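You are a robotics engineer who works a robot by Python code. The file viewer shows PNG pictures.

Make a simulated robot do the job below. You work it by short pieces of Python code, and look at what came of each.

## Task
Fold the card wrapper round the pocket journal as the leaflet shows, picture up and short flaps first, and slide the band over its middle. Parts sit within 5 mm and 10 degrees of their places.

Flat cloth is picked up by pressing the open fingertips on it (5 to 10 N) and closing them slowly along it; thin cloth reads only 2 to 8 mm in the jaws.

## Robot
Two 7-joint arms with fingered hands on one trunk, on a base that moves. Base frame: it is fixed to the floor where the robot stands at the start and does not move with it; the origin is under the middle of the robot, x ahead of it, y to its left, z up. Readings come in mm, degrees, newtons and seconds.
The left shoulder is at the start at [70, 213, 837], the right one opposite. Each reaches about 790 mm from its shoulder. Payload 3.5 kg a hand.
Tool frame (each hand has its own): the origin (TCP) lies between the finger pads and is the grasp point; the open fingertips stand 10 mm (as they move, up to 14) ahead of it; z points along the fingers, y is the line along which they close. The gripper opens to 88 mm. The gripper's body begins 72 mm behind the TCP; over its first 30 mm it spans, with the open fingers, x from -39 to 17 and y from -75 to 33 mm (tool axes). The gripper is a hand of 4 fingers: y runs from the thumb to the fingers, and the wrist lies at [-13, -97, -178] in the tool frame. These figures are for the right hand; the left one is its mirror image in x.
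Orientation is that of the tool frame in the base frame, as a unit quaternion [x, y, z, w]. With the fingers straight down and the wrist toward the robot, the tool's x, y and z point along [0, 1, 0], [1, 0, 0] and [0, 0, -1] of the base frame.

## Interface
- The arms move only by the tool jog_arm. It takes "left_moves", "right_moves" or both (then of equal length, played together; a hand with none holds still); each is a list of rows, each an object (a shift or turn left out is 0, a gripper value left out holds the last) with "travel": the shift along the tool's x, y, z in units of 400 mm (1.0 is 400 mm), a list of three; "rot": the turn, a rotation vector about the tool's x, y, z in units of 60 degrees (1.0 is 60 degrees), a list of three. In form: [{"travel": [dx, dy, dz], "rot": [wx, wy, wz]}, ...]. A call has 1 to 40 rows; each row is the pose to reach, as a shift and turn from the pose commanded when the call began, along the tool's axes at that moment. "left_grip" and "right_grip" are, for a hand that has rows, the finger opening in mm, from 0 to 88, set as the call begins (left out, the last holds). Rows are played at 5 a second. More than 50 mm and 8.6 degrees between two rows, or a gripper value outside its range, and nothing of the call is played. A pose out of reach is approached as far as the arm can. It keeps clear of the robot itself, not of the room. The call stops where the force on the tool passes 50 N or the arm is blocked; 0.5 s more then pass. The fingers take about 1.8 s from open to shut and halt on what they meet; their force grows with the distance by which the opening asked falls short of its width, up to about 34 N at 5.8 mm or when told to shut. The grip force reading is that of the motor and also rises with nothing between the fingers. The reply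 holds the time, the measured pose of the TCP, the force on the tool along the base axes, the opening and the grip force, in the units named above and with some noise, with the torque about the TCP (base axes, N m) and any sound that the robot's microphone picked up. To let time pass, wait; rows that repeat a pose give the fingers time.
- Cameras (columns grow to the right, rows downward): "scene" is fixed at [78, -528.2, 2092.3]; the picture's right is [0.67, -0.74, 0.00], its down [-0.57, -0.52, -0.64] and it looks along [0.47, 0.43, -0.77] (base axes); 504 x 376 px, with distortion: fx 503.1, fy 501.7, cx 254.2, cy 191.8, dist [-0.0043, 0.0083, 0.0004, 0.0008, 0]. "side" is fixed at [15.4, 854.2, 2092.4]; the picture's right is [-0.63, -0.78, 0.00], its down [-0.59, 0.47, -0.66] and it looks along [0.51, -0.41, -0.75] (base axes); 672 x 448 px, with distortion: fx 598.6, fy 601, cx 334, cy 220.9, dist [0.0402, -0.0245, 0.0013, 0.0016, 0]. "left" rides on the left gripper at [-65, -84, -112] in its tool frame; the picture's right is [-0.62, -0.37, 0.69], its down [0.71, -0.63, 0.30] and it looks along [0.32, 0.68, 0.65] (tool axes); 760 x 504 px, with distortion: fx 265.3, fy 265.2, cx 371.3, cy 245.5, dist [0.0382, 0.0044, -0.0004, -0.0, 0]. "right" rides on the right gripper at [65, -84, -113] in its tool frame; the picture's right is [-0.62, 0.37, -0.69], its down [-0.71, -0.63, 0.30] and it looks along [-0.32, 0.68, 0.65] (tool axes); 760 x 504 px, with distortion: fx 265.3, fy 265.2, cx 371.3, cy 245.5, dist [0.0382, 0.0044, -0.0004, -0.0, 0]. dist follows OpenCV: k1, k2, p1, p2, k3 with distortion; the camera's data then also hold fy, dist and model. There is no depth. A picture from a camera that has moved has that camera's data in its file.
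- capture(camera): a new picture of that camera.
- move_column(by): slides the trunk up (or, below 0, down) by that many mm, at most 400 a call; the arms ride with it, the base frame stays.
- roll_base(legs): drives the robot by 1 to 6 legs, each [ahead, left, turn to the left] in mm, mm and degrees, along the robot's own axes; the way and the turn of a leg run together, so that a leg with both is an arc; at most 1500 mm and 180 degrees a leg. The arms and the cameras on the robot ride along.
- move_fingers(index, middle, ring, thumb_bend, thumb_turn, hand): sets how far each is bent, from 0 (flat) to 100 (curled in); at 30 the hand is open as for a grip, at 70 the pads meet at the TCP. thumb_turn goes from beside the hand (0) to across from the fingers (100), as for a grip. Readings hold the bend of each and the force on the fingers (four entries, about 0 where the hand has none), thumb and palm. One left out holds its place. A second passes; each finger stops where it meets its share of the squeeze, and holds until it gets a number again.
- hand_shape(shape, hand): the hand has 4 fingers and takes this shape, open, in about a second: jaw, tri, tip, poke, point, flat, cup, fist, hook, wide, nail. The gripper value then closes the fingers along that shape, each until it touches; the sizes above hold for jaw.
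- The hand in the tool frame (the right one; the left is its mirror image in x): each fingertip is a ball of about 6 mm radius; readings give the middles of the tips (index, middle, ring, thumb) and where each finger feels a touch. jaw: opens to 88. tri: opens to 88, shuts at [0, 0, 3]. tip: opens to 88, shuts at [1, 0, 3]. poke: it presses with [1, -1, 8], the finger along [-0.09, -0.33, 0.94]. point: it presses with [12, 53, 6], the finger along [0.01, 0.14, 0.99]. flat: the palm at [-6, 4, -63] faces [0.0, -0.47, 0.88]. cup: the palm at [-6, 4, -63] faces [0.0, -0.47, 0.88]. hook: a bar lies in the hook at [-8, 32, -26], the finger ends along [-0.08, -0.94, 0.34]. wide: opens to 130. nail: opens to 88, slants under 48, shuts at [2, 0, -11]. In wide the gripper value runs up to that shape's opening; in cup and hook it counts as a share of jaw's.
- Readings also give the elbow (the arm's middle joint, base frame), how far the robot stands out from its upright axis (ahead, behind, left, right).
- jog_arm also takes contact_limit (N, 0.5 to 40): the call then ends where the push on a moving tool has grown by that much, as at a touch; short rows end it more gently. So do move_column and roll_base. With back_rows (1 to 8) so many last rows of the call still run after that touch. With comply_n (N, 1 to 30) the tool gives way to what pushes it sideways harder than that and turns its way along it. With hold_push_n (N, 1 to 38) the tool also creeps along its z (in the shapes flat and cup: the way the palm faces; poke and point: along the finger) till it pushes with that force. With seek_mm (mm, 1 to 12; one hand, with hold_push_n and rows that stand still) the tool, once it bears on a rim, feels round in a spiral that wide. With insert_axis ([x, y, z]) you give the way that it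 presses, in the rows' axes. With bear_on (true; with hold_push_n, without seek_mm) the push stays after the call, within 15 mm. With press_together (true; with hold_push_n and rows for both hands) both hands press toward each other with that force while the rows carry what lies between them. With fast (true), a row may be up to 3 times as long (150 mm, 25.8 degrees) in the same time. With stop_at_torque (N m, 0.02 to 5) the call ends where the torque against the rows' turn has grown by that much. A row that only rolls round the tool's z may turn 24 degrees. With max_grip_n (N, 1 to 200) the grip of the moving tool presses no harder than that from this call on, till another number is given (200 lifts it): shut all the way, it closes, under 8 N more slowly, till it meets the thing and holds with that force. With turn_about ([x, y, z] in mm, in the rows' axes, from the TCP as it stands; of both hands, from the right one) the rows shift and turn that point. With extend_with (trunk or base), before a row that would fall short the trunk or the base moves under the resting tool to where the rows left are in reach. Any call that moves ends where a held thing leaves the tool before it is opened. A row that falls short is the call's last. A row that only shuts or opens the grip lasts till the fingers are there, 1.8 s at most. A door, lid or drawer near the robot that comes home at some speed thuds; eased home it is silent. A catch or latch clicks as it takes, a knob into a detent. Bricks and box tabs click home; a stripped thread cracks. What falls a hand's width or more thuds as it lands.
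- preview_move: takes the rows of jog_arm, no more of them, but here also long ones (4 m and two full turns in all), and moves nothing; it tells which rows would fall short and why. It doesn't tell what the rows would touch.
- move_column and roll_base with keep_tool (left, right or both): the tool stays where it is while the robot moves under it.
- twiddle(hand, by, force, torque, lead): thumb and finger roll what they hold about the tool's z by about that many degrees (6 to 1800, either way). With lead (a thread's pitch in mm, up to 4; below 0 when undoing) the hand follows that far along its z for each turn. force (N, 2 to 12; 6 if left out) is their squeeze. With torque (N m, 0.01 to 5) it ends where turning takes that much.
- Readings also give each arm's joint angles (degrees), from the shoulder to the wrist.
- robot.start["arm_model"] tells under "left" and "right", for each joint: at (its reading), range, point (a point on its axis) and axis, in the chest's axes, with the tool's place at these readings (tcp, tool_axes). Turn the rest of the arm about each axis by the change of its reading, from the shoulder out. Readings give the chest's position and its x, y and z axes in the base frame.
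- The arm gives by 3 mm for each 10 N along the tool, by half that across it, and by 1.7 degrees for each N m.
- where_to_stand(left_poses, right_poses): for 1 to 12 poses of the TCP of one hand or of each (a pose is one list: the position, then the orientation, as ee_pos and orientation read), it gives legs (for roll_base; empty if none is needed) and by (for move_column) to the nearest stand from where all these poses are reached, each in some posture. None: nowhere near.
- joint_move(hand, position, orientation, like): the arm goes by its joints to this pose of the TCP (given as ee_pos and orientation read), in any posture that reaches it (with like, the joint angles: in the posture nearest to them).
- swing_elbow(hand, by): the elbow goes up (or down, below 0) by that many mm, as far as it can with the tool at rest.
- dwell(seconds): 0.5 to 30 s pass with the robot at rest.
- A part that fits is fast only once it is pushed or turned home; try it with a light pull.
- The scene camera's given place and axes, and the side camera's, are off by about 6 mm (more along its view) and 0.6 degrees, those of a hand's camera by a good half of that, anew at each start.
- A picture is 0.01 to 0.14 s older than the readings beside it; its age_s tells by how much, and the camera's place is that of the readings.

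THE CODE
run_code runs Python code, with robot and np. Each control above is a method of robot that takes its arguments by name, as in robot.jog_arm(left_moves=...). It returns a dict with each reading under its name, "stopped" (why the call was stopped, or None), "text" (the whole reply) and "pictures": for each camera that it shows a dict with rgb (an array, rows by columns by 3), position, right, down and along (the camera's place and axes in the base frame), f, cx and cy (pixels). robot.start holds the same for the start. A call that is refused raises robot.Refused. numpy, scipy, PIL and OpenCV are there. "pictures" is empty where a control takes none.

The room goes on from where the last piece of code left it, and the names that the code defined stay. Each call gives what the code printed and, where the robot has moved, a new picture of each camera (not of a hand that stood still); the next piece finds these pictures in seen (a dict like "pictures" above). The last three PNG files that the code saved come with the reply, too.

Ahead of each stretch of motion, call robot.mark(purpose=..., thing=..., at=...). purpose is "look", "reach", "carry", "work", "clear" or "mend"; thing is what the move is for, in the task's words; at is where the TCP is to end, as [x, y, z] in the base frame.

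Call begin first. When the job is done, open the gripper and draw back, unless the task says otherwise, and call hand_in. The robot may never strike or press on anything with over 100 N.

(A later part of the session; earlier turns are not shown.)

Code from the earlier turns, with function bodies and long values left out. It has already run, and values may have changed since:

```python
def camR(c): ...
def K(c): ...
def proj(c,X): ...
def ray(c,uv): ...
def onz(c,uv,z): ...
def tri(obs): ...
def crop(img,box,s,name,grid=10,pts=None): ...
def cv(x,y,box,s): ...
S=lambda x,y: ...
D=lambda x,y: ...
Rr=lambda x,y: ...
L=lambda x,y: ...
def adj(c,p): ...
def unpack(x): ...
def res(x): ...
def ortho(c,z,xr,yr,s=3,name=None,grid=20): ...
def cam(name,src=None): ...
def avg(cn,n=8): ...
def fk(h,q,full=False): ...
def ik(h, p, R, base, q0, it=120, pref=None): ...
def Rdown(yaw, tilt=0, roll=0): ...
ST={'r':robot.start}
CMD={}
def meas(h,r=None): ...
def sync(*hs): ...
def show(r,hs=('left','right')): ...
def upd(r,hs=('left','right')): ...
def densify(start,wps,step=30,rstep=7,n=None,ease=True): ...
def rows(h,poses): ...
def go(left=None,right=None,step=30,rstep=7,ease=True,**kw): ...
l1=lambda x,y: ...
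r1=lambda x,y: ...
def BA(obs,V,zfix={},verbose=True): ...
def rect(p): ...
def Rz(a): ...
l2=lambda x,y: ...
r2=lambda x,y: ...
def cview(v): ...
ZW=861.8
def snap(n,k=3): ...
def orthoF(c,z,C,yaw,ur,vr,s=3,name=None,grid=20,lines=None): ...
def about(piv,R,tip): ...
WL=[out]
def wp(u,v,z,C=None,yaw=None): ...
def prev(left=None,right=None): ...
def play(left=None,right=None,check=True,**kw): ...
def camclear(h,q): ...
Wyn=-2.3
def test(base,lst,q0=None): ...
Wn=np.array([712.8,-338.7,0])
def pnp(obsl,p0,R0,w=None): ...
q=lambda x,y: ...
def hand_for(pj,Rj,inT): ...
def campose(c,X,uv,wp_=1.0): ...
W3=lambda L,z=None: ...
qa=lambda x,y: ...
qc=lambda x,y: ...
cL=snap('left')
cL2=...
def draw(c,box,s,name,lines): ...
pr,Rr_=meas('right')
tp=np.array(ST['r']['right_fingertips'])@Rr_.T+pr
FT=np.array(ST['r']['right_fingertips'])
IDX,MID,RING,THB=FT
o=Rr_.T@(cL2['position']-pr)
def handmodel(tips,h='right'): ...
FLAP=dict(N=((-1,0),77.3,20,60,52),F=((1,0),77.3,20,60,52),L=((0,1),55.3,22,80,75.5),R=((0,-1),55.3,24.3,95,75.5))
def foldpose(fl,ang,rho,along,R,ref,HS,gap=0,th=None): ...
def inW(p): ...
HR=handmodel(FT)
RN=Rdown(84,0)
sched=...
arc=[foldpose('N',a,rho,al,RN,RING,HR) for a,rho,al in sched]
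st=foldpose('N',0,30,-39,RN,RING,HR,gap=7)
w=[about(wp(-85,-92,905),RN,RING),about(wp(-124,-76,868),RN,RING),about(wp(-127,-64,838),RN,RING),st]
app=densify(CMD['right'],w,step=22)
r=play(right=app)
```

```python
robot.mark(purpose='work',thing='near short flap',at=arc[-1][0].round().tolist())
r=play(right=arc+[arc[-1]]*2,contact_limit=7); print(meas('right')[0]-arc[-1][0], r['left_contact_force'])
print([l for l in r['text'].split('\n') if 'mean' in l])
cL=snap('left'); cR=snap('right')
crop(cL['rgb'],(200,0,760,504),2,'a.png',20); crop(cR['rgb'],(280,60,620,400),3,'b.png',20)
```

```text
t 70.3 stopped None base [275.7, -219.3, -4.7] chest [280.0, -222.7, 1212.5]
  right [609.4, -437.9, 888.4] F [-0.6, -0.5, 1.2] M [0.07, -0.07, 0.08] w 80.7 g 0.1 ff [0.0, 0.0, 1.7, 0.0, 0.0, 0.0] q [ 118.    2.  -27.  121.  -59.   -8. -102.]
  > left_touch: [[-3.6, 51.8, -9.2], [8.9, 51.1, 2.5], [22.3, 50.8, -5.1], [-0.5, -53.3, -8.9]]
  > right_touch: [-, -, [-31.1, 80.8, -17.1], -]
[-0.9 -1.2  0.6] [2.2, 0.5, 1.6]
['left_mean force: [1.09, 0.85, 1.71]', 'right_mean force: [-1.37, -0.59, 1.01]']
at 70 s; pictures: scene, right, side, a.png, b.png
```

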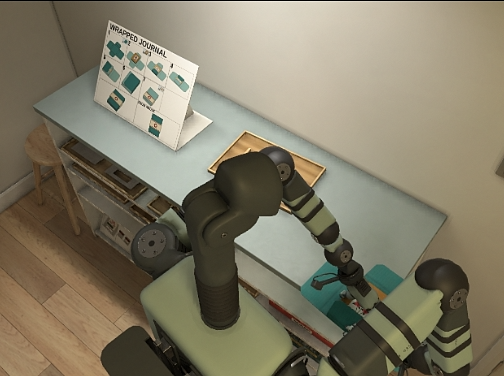

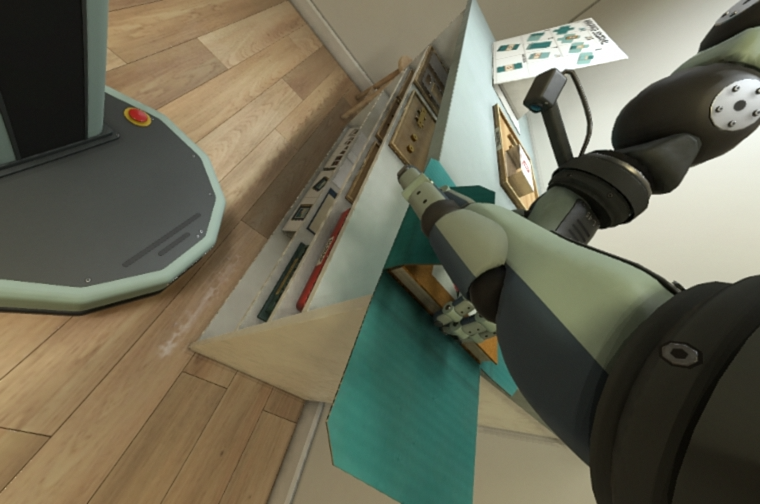

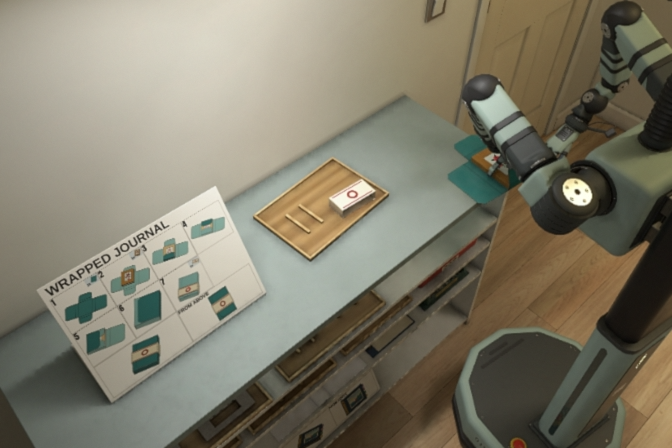

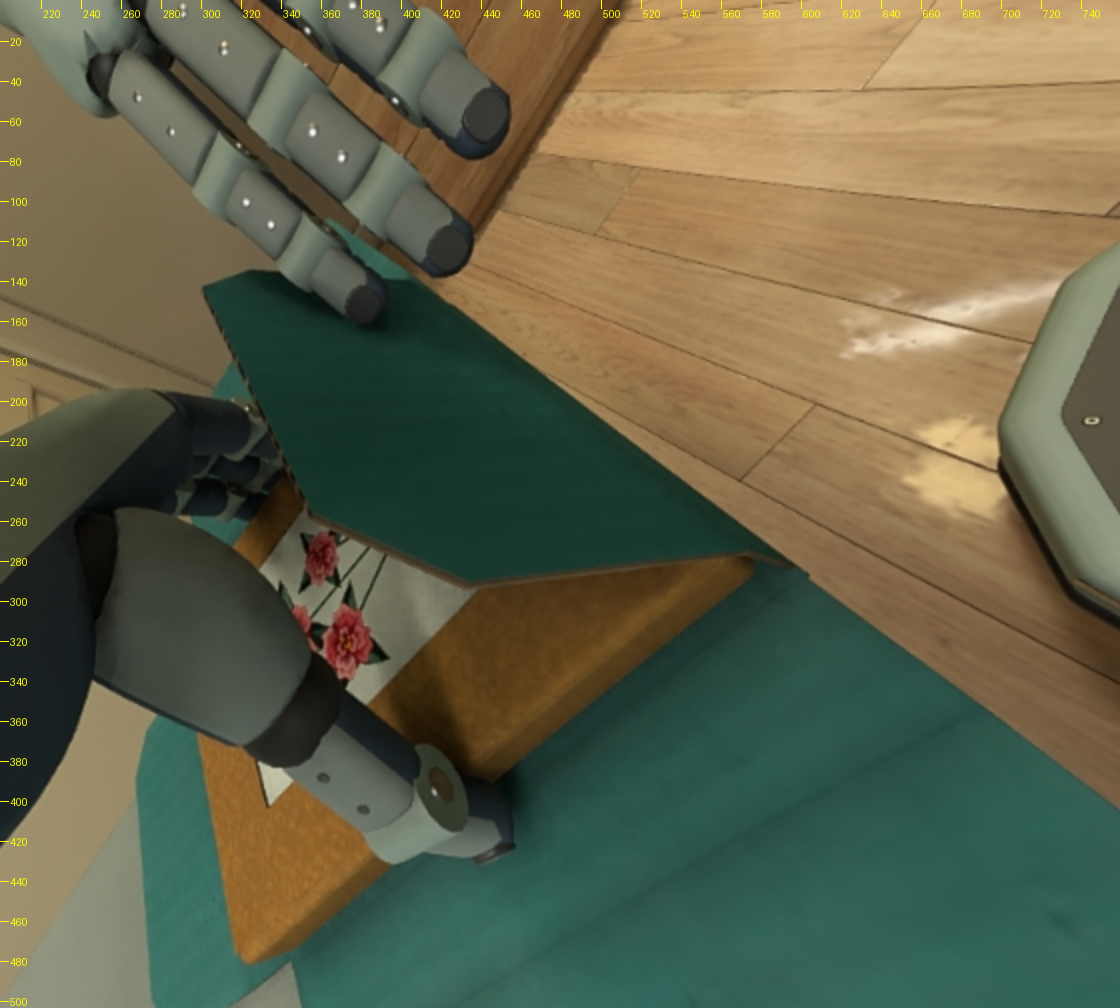

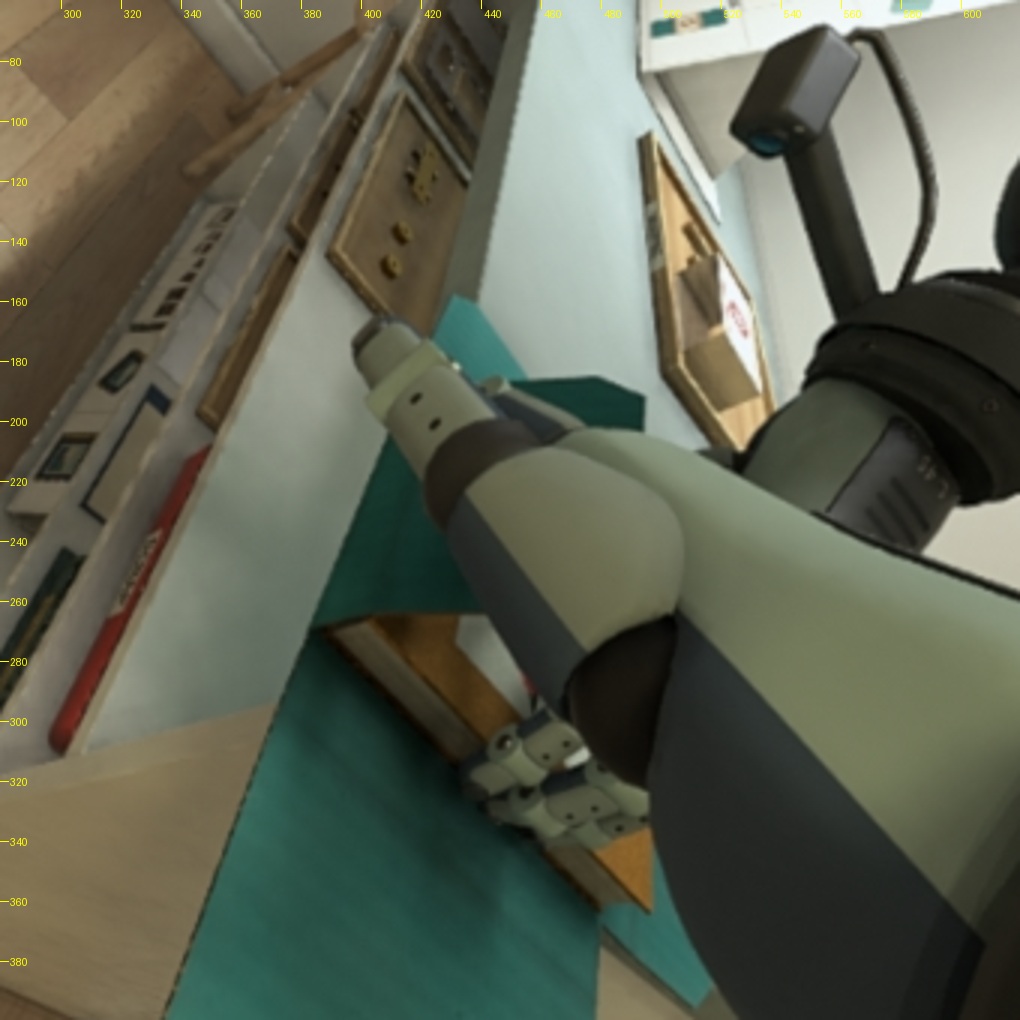

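```python
arc2=[foldpose('N',a,rho,-22,RN,RING,HR) for a,rho in((135,29),(143,30))]
r=play(right=arc2)
pl,Rl=CMD['left']
robot.mark(purpose='work',thing='near short flap',at=foldpose('N',180,32,-22,RN,RING,HR)[0].round().tolist())
RNf=Rdown(84,0,0)
rt=[foldpose('N',a,rho,-22,RN,RING,HR) for a,rho in((144,30),(146,30),(148,30),(150,30.5),(152,31),(155,31),(160,31.5),(166,32),(171,32),(175,32))]
lf=[(pl,Rl),(pl+[0,0,1],Rl),(pl+[0,0,3],Rl)]+densify((pl+[0,0,3],Rl),[(pl+[3,1,25],Rl),(pl+[-5,55,50],Rdown(-75))],n=7)
for p,R in rt[-2:]: print(inW(p+R@RING),inW(p+R@MID),inW(p+R@IDX))
r=play(left=lf,right=rt,left_grip=128)
cL=snap('left'); cR=snap('right')
crop(cL['rgb'],(200,0,760,504),2,'a.png',20); crop(cR['rgb'],(280,60,620,400),3,'b.png',20)
```

```text
t 71.2 stopped None base [275.7, -219.3, -4.7] chest [280.1, -222.9, 1212.5]
  right [617.9, -439.5, 886.8] F [-2.3, 0.3, -0.4] M [0.06, -0.08, 0.1] w 80.7 g 0.2 ff [0.1, 0.0, 1.4, 0.1, 0.0, 0.1] q [ 118.    2.  -26.  119.  -59.   -9. -100.]
  > left_touch: [[-5.0, 50.8, -9.7], [9.9, 51.0, 2.1], [23.4, 50.7, -4.4], [0.6, -54.3, -8.4]]
  > right_touch: [-, -, [-30.2, 83.5, -17.4], -]
[-47.  -22.  894.3] [-65.2 -12.9 890.1] [-84.5 -20.3 895.9]
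[-46.2 -22.  893.4] [-64.5 -12.9 889.2] [-83.8 -20.3 895. ]
t 75.4 stopped None base [275.7, -219.3, -4.7] chest [280.9, -220.9, 1211.8]
  left [701.2, -284.7, 918.4] F [-0.5, -0.1, 0.7] M [-0.04, 0.01, 0.03] w 129.1 g 0.1 ff [0.1, 0.0, 0.0, 0.0, 0.0, 0.0] q [120.   6.  32. 111.  -2.   5. -63.]
  right [629.4, -439.0, 875.5] F [-1.0, 0.2, 0.7] M [0.11, -0.09, 0.09] w 80.7 g 0.0 ff [0.1, 0.0, 1.4, 0.0, 0.0, 0.0] q [116.   3. -25. 115. -58.  -9. -98.]
  > right_touch: [-, -, [-29.4, 81.9, -15.5], -]
at 76 s; pictures: scene, right, left, side, a.png, b.png
```

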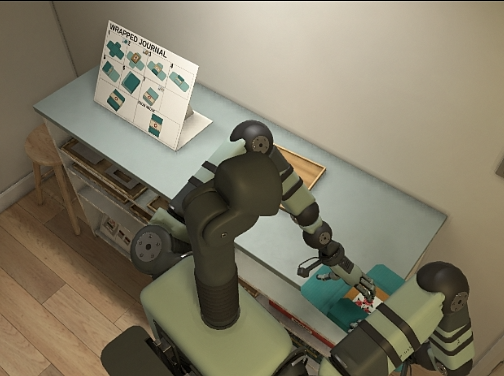

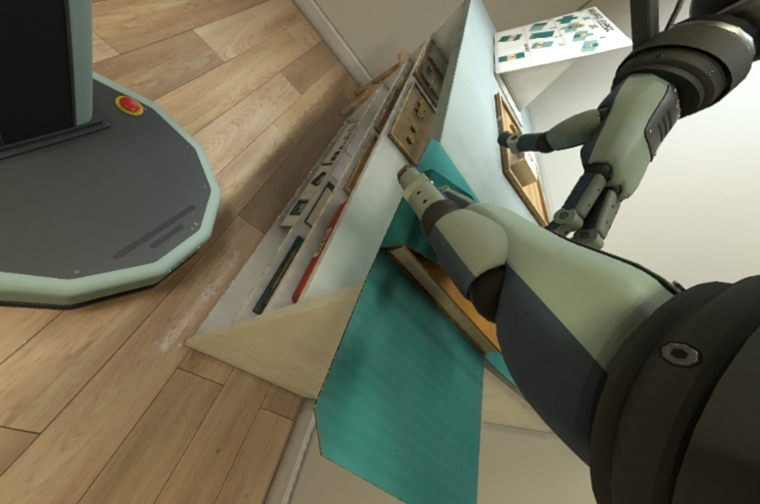

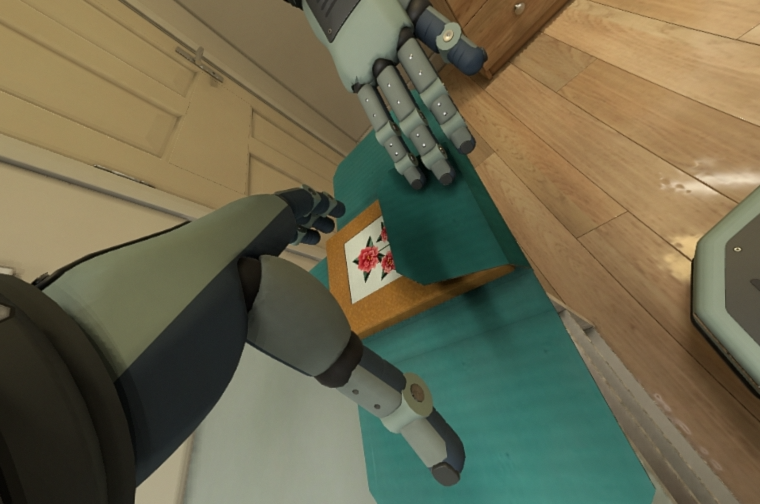

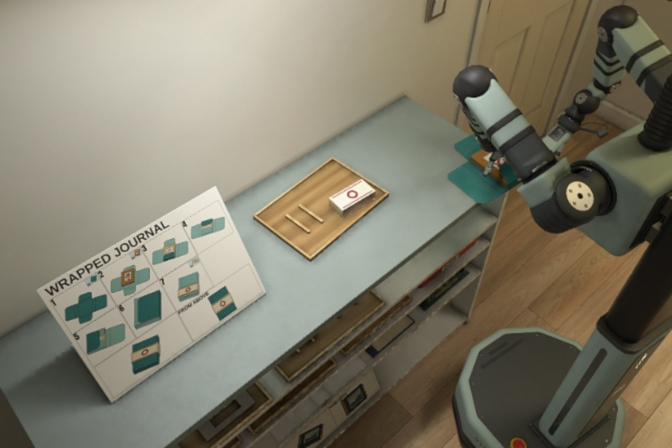

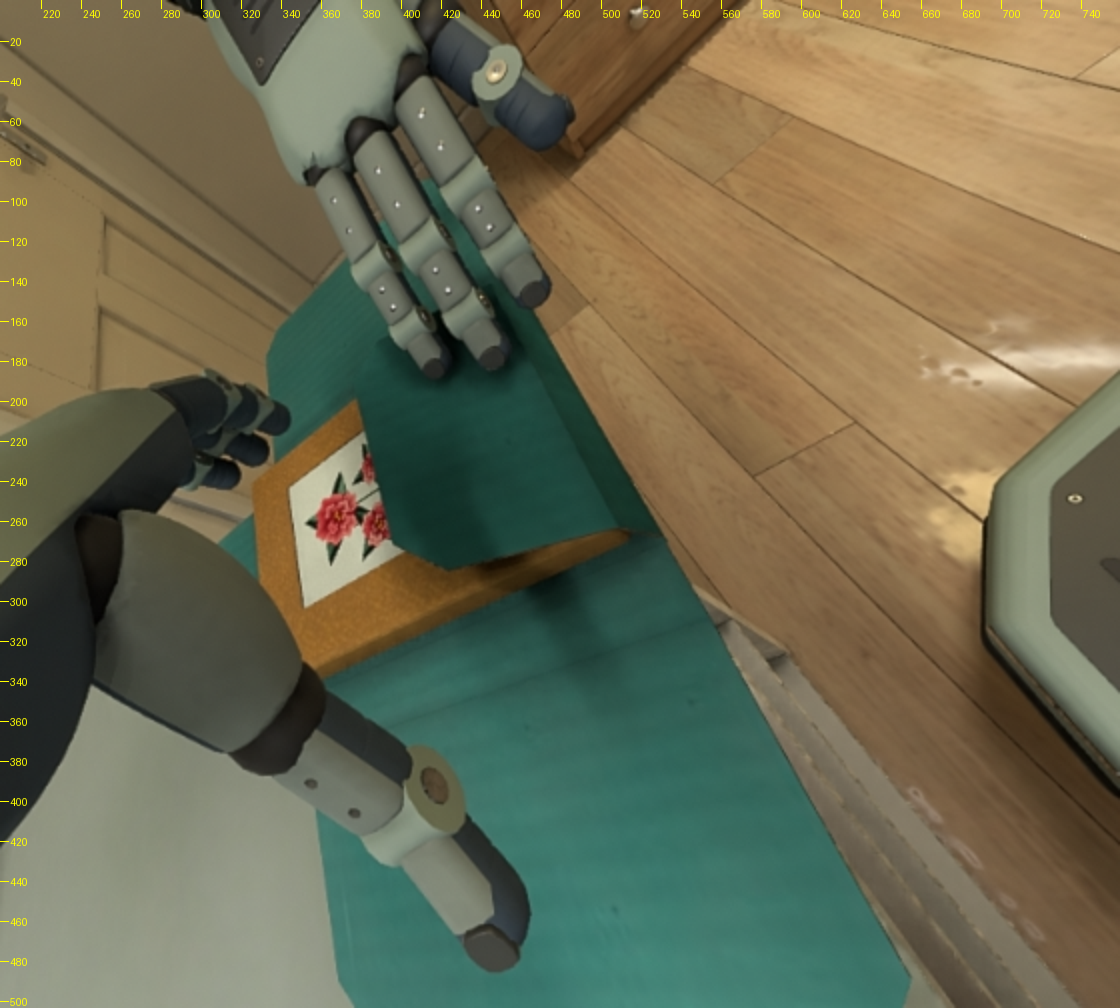

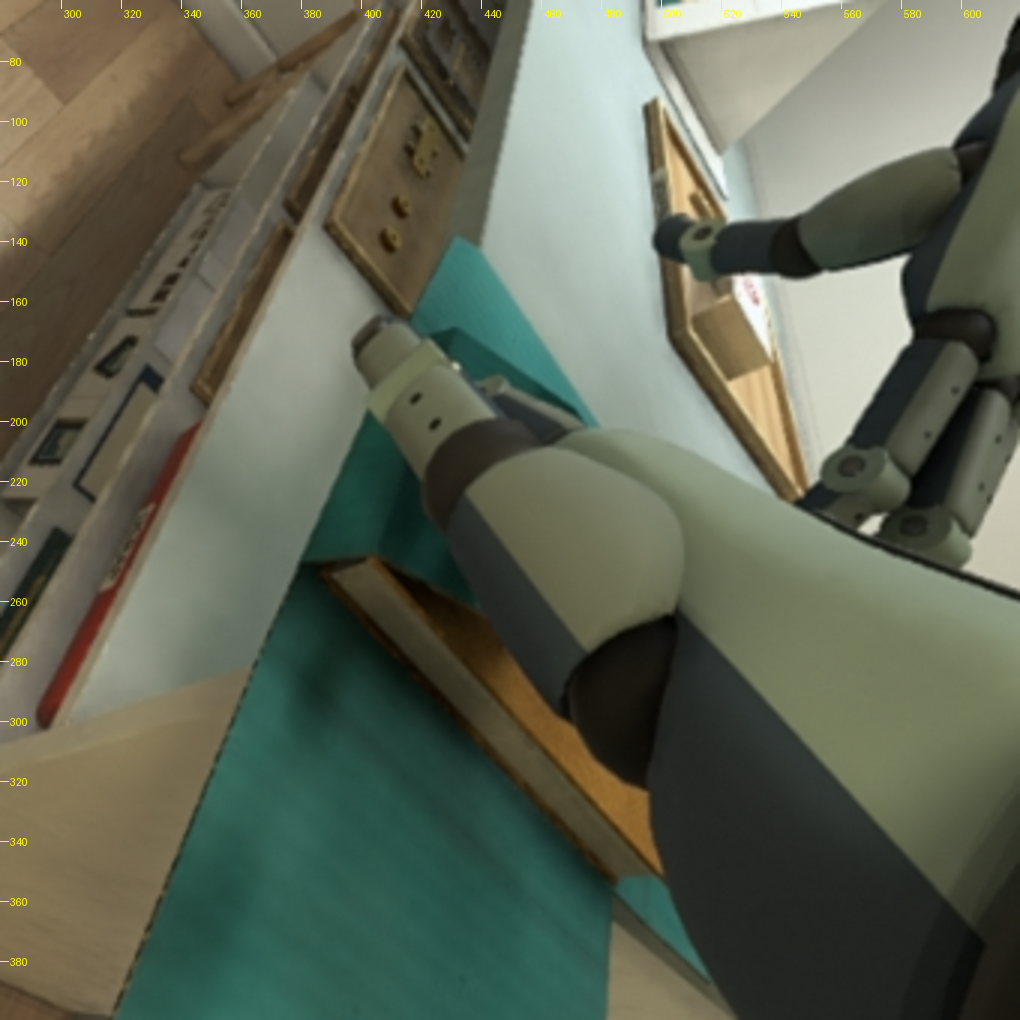

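```python
p,R=CMD['right']; tip=p+R@RING; print(inW(tip))
ps=[about(tip+Rz(Wyn)@[du,0,dz],Rdown(84,0,ro),RING) for du,dz,ro in((.4,-1,5),(.8,-2.5,10),(1.2,-4,15),(1.5,-5.5,19),(1.7,-7,20),(1.8,-8.2,20),(1.8,-9.4,20),(1.8,-10.5,20),(1.8,-11.5,20))]
r=play(right=ps,contact_limit=2.5); p,R=meas('right'); print(inW(p+R@RING),inW(p+R@MID))
cL=snap('left'); crop(cL['rgb'],(280,100,600,400),3.5,'a.png',20)
robot.mark(purpose='reach',thing='pocket journal',at=wp(-40,95,865).round().tolist())
r=upd(robot.hand_shape(shape='flat',hand='left'),['left']); print(r['left_fingertips'])
```

```text
[-46.2 -22.  893.4]
t 77.7 stopped None base [275.7, -219.3, -4.7] chest [281.0, -221.2, 1211.8]
  right [625.4, -439.3, 873.8] F [0.1, -0.4, 2.4] M [0.2, -0.11, -0.04] w 80.7 g 0.1 ff [0.1, 0.0, 2.4, 0.0, 0.1, 0.0] q [111.   6. -21.  99. -58. -30. -76.]
  > right_touch: [-, -, [-28.7, 82.4, -17.1], -]
[-45.3 -24.4 883.7] [-63.9 -15.3 886.2]
t 78.6 stopped None base [275.7, -219.3, -4.7] chest [281.1, -221.2, 1211.8]
  left [701.0, -284.9, 918.4] F [-0.4, 0.0, -0.3] M [-0.02, 0.0, 0.0] w 80.4 g 0.1 ff [0.0, 0.0, 0.1, 0.0, 0.0, 0.0] q [120.   6.  32. 111.  -2.   5. -63.]
  > right_touch: [-, -, [-29.1, 82.9, -16.5], -]
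[[-9.1, 80.5, -20.0], [9.0, 88.0, -15.6], [27.4, 80.7, -19.0], [-47.0, 40.1, -37.1]]
at 79 s; pictures: scene, right, left, side, a.png
```

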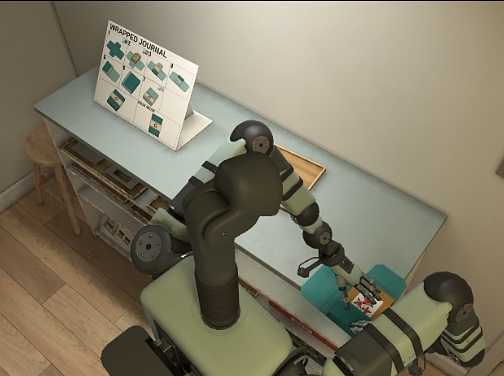

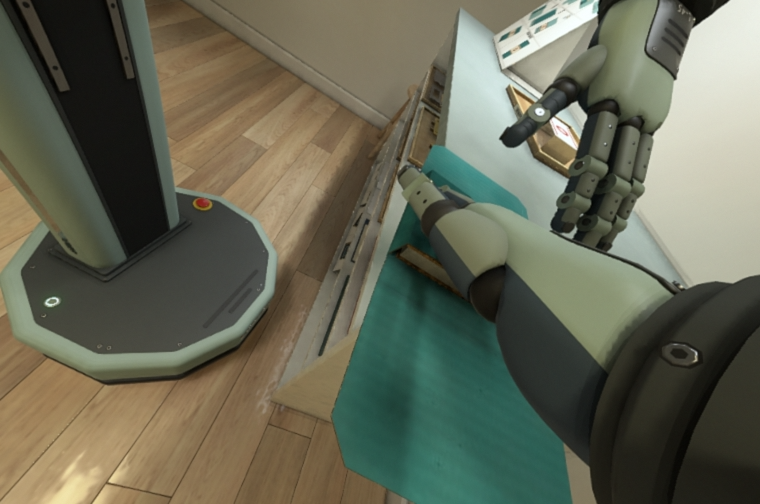

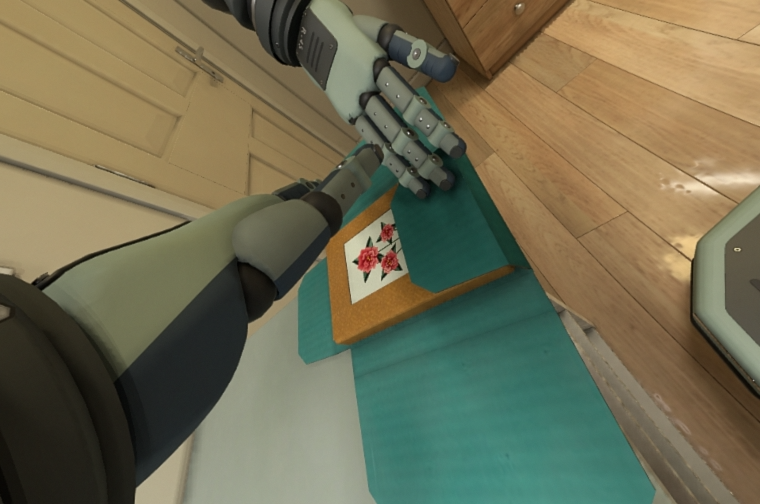

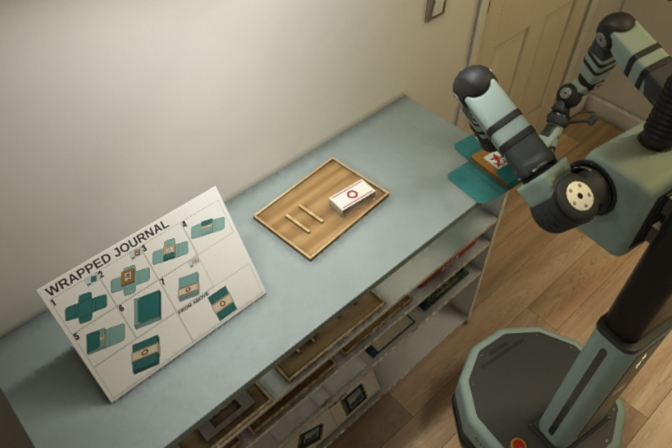

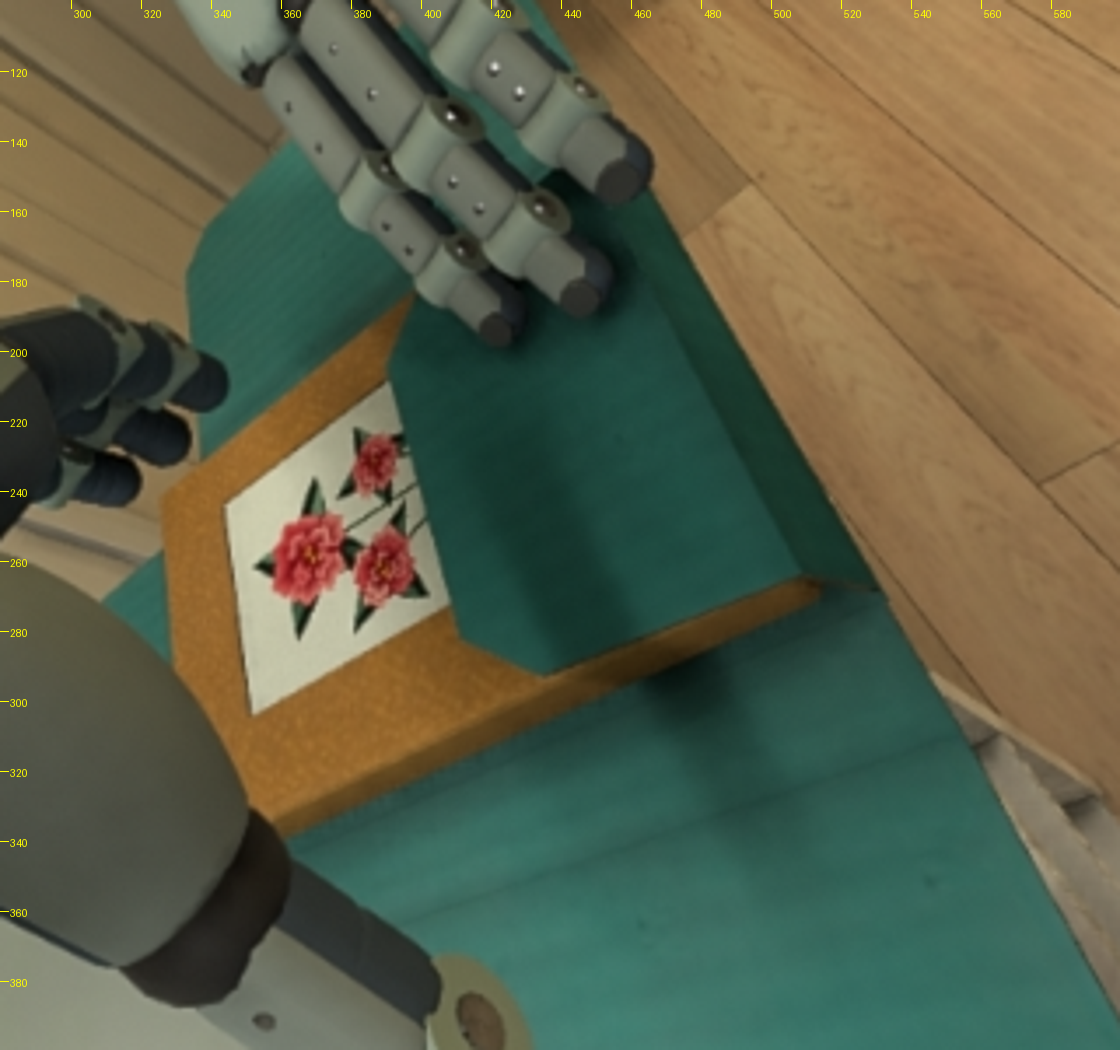

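```python
cL=snap('left')
a=orthoF(cL,ZW,Wn,Wyn,(-100,170),(-190,170),3,None,10,WL); a.save('a.png')
orthoF(cL,879.8,Wn,Wyn,(-90,90),(-80,80),6,'b.png',10,[[(74,52.3),(74,-52.3),(-74,-52.3),(-74,52.3),(74,52.3)],[(-42,-33.3),(47.5,-33.3),(47.5,28.7),(-42,28.7),(-42,-33.3)]])
```

```text
at 79 s; pictures: a.png, b.png
```

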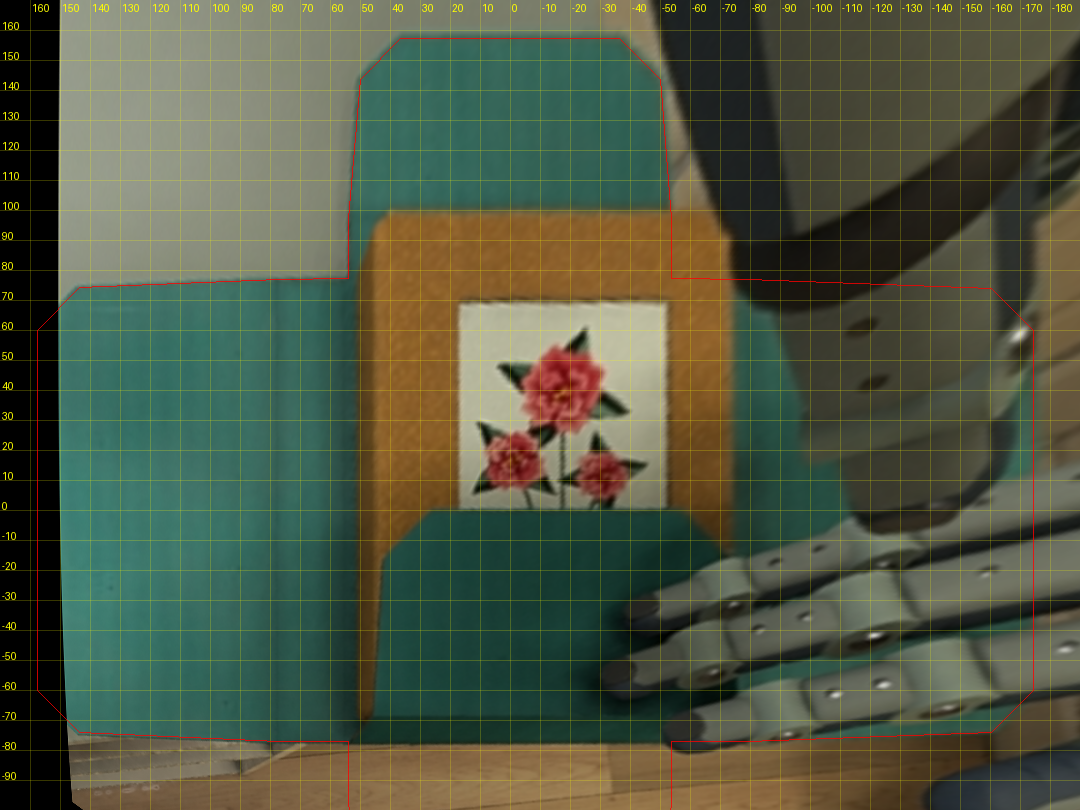

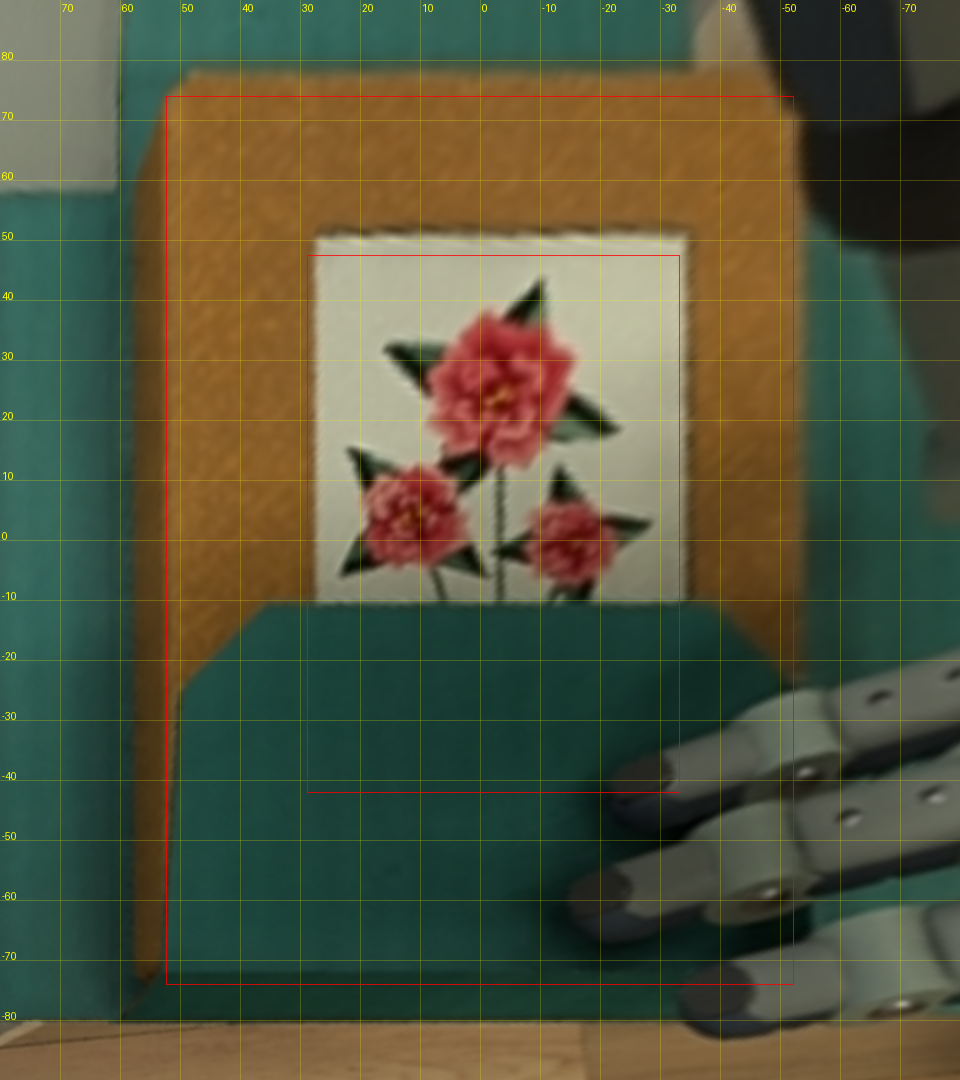

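```python
FTL=FT*[-1,1,1]; IDL,MIDL,RINGL,THBL=FTL
sync('left'); RH=Rdown(-52,0)
w=[about(wp(4,22,915),Rdown(-56),MIDL),about(wp(1,27,896),RH,MIDL)]
r=go(left=w,step=16); print(r['left_fingertips'])
p,R=meas('left'); print(inW(p+R@np.array(r['left_fingertips'][1])))
sync('left')
r=play(left=[about(wp(1,27,z),RH,MIDL) for z in (892,889,887,885.5,884,883,882,881,880)],contact_limit=5.5)
p,R=meas('left'); print([inW(p+R@np.array(t)) for t in r['left_fingertips']])
cL=snap('left'); cR=snap('right')
crop(cL['rgb'],(260,60,600,400),3,'a.png',20); crop(cR['rgb'],(340,120,600,380),4,'b.png',20)
```

```text
t 80.5 stopped None base [275.7, -219.3, -4.7] chest [279.3, -221.1, 1211.0]
  left [652.5, -247.7, 880.9] F [-0.6, -0.3, -0.1] M [0.01, -0.01, 0.0] w 0.0 g 0.0 ff [0.0, 0.0, 0.0, 0.0, 0.0, 0.0] q [116.   6.  32. 126.   7.  35. -42.]
  > right_touch: [-, -, [-29.0, 81.7, -17.3], -]
[[-10.5, 81.0, -21.0], [8.7, 89.4, -15.7], [27.9, 82.4, -20.1], [-33.9, 46.9, -38.9]]
[  0.6  26.  896.8]
t 82.5 stopped None base [275.7, -219.3, -4.7] chest [278.8, -220.7, 1211.0]
  left [654.0, -245.5, 866.1] F [-1.4, 1.9, 2.6] M [-0.19, -0.2, 0.01] w 0.0 g 0.2 ff [0.0, 2.5, 0.0, 0.0, 0.0, 0.0] q [112.   6.  30. 125.   4.  37. -46.]
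  > left_touch: [-, [9.3, 89.7, -12.3], -, -]
  > right_touch: [-, -, [-28.7, 81.6, -16.4], -]
[array([-18.3,  22.2, 887.6]), array([  2.8,  27.4, 884.5]), array([ 11.9,  45.9, 886.8]), array([-58.3,  33.2, 905.3])]
at 83 s; pictures: scene, left, side, a.png, b.png
```

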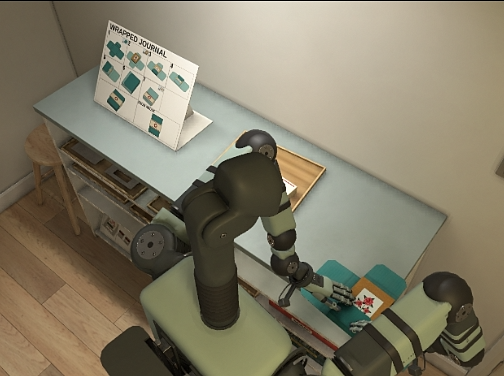

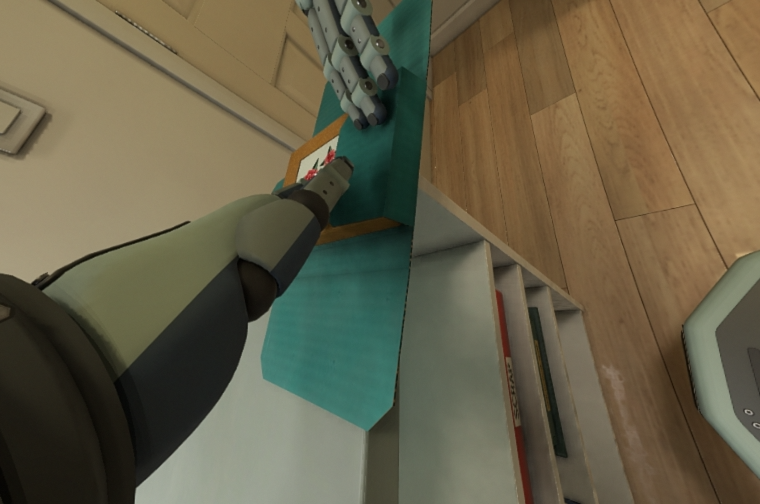

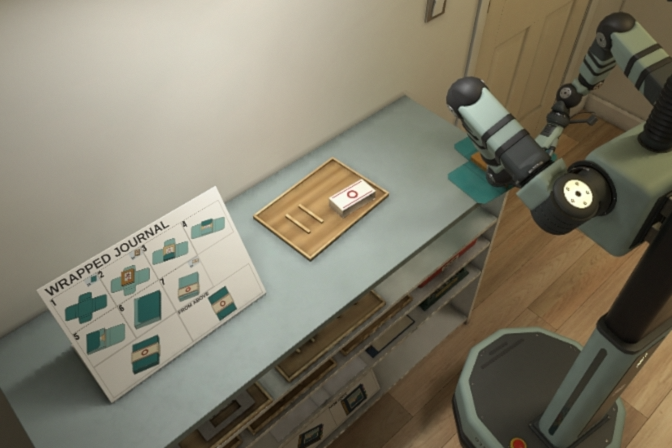

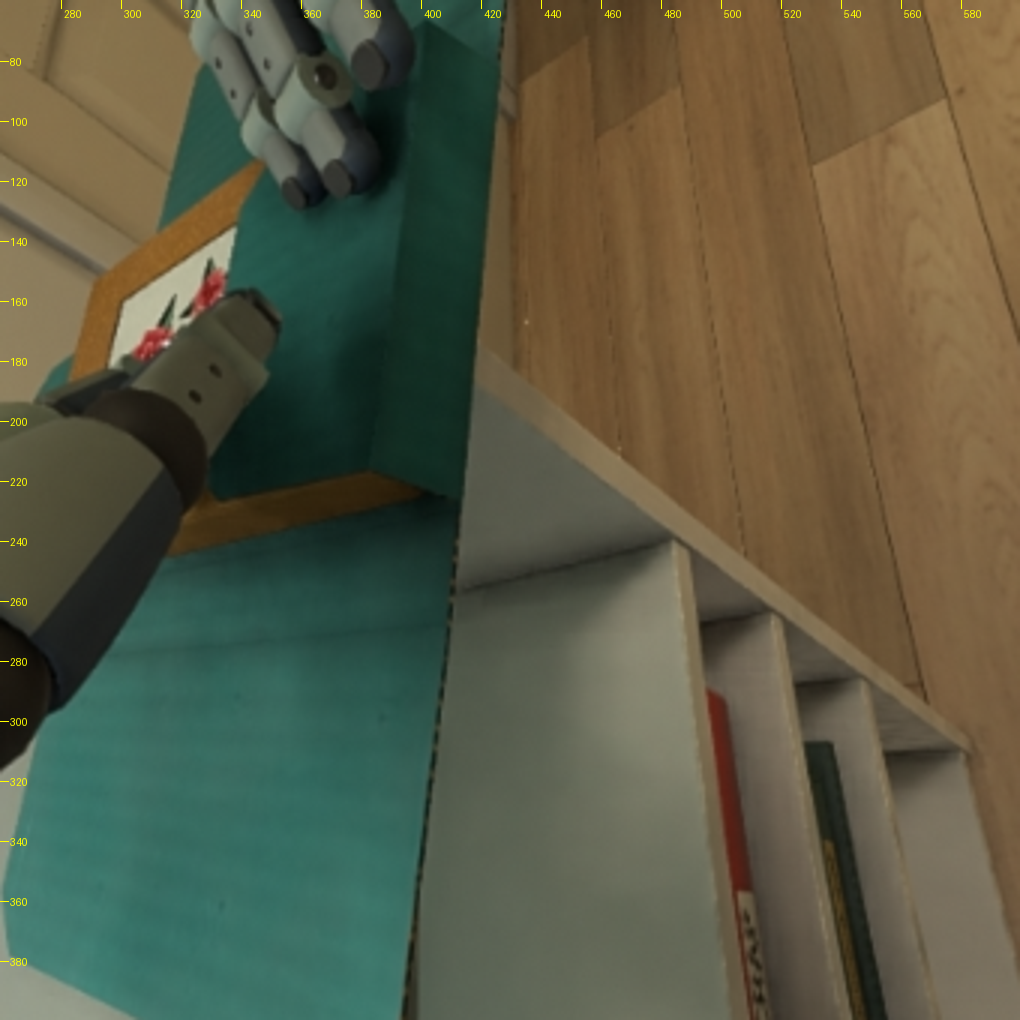

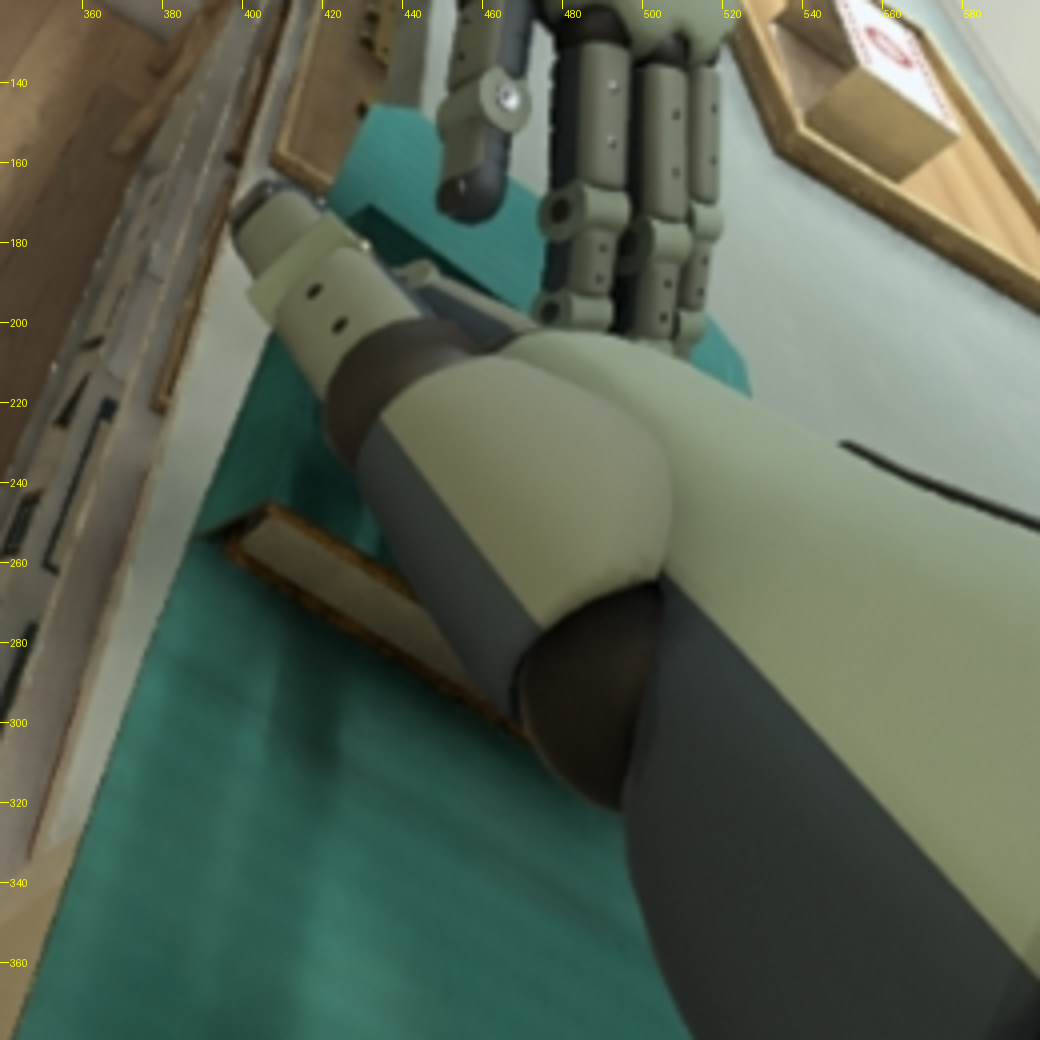

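```python
pl,Rl=CMD['left']; tl=pl+Rl@MIDL
pr,Rr_=CMD['right']; U=Rz(Wyn)@[1,0,0]
RH=Rdown(-52,0,-4)
lf=[about(tl+[0,0,-dz],RH,MIDL) for dz in (1,2,2.5,2.5,2.5,2.5,2.5,2.5,2.5)]
rt=[(pr-U*du-[0,0,dz],Rr_) for du,dz in((0,.5),(0,1.2),(0,1.5),(2,1.5),(4.5,1.5),(7,1.5),(9,1.5),(9,1.5),(9,1.5))]
robot.mark(purpose='work',thing='near short flap',at=rt[-1][0].round().tolist())
r=play(left=lf,right=rt); print([l for l in r['text'].split('\n') if 'mean' in l])
cL=snap('left'); cR=snap('right')
def nlines(th=90,ph=180,fl='N',col='red'):
    (ou,ov),d,h,l,hw=FLAP[fl]; o=np.array([ou,ov,0.]); a=np.array([abs(ov),abs(ou),0.]); z=np.array([0,0,1.])
    w0=53.7 if fl in 'NF' else 77.2; w1=50 if fl in 'NF' else 74.1
    H1=o*d+z*(ZW-.5); P2=H1+h*(np.cos(np.radians(th))*o+np.sin(np.radians(th))*z); e=np.cos(np.radians(ph))*o+np.sin(np.radians(ph))*z
    L=[H1+a*w0,P2+a*w0,P2+e*(l-14)+a*w1,P2+e*l+a*(w1-14),P2+e*l-a*(w1-14),P2+e*(l-14)-a*w1,P2-a*w0,H1-a*w0,H1+a*w0]
    return [([wp(*x) for x in L],col),([wp(*(P2+a*w0)),wp(*(P2-a*w0))],col)]
BASE=lambda:[([wp(u,v,ZW) for u,v in WL[0]],'yellow')]
draw(cL,(260,40,480,280),4.5,'a.png',nlines()+BASE()); draw(cR,(360,140,520,320),6,'b.png',nlines()+BASE())
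```

```text
t 84.8 stopped None base [275.7, -219.3, -4.7] chest [278.9, -220.8, 1211.0]
  left [651.7, -246.6, 865.4] F [0.7, 1.1, 6.2] M [-0.39, -0.38, -0.02] w 0.0 g 0.0 ff [0.0, 5.3, 0.7, 0.0, 0.1, 0.0] q [111.   9.  29. 124.  -1.  34. -50.]
  right [617.5, -437.0, 873.0] F [1.4, 0.4, 4.0] M [0.36, -0.15, -0.11] w 80.7 g 0.1 ff [0.0, 0.3, 3.6, 0.0, 0.0, 0.1] q [111.   6. -22. 101. -59. -29. -77.]
  > left_touch: [-, [8.5, 88.8, -14.0], [27.2, 82.1, -15.1], -]
  > right_touch: [-, -, [-28.0, 82.3, -17.9], -]
['left_mean force: [-0.06, 0.33, 5.7]', 'right_mean force: [1.75, -0.07, 4.07]']
at 85 s; pictures: scene, right, left, side, a.png, b.png
```

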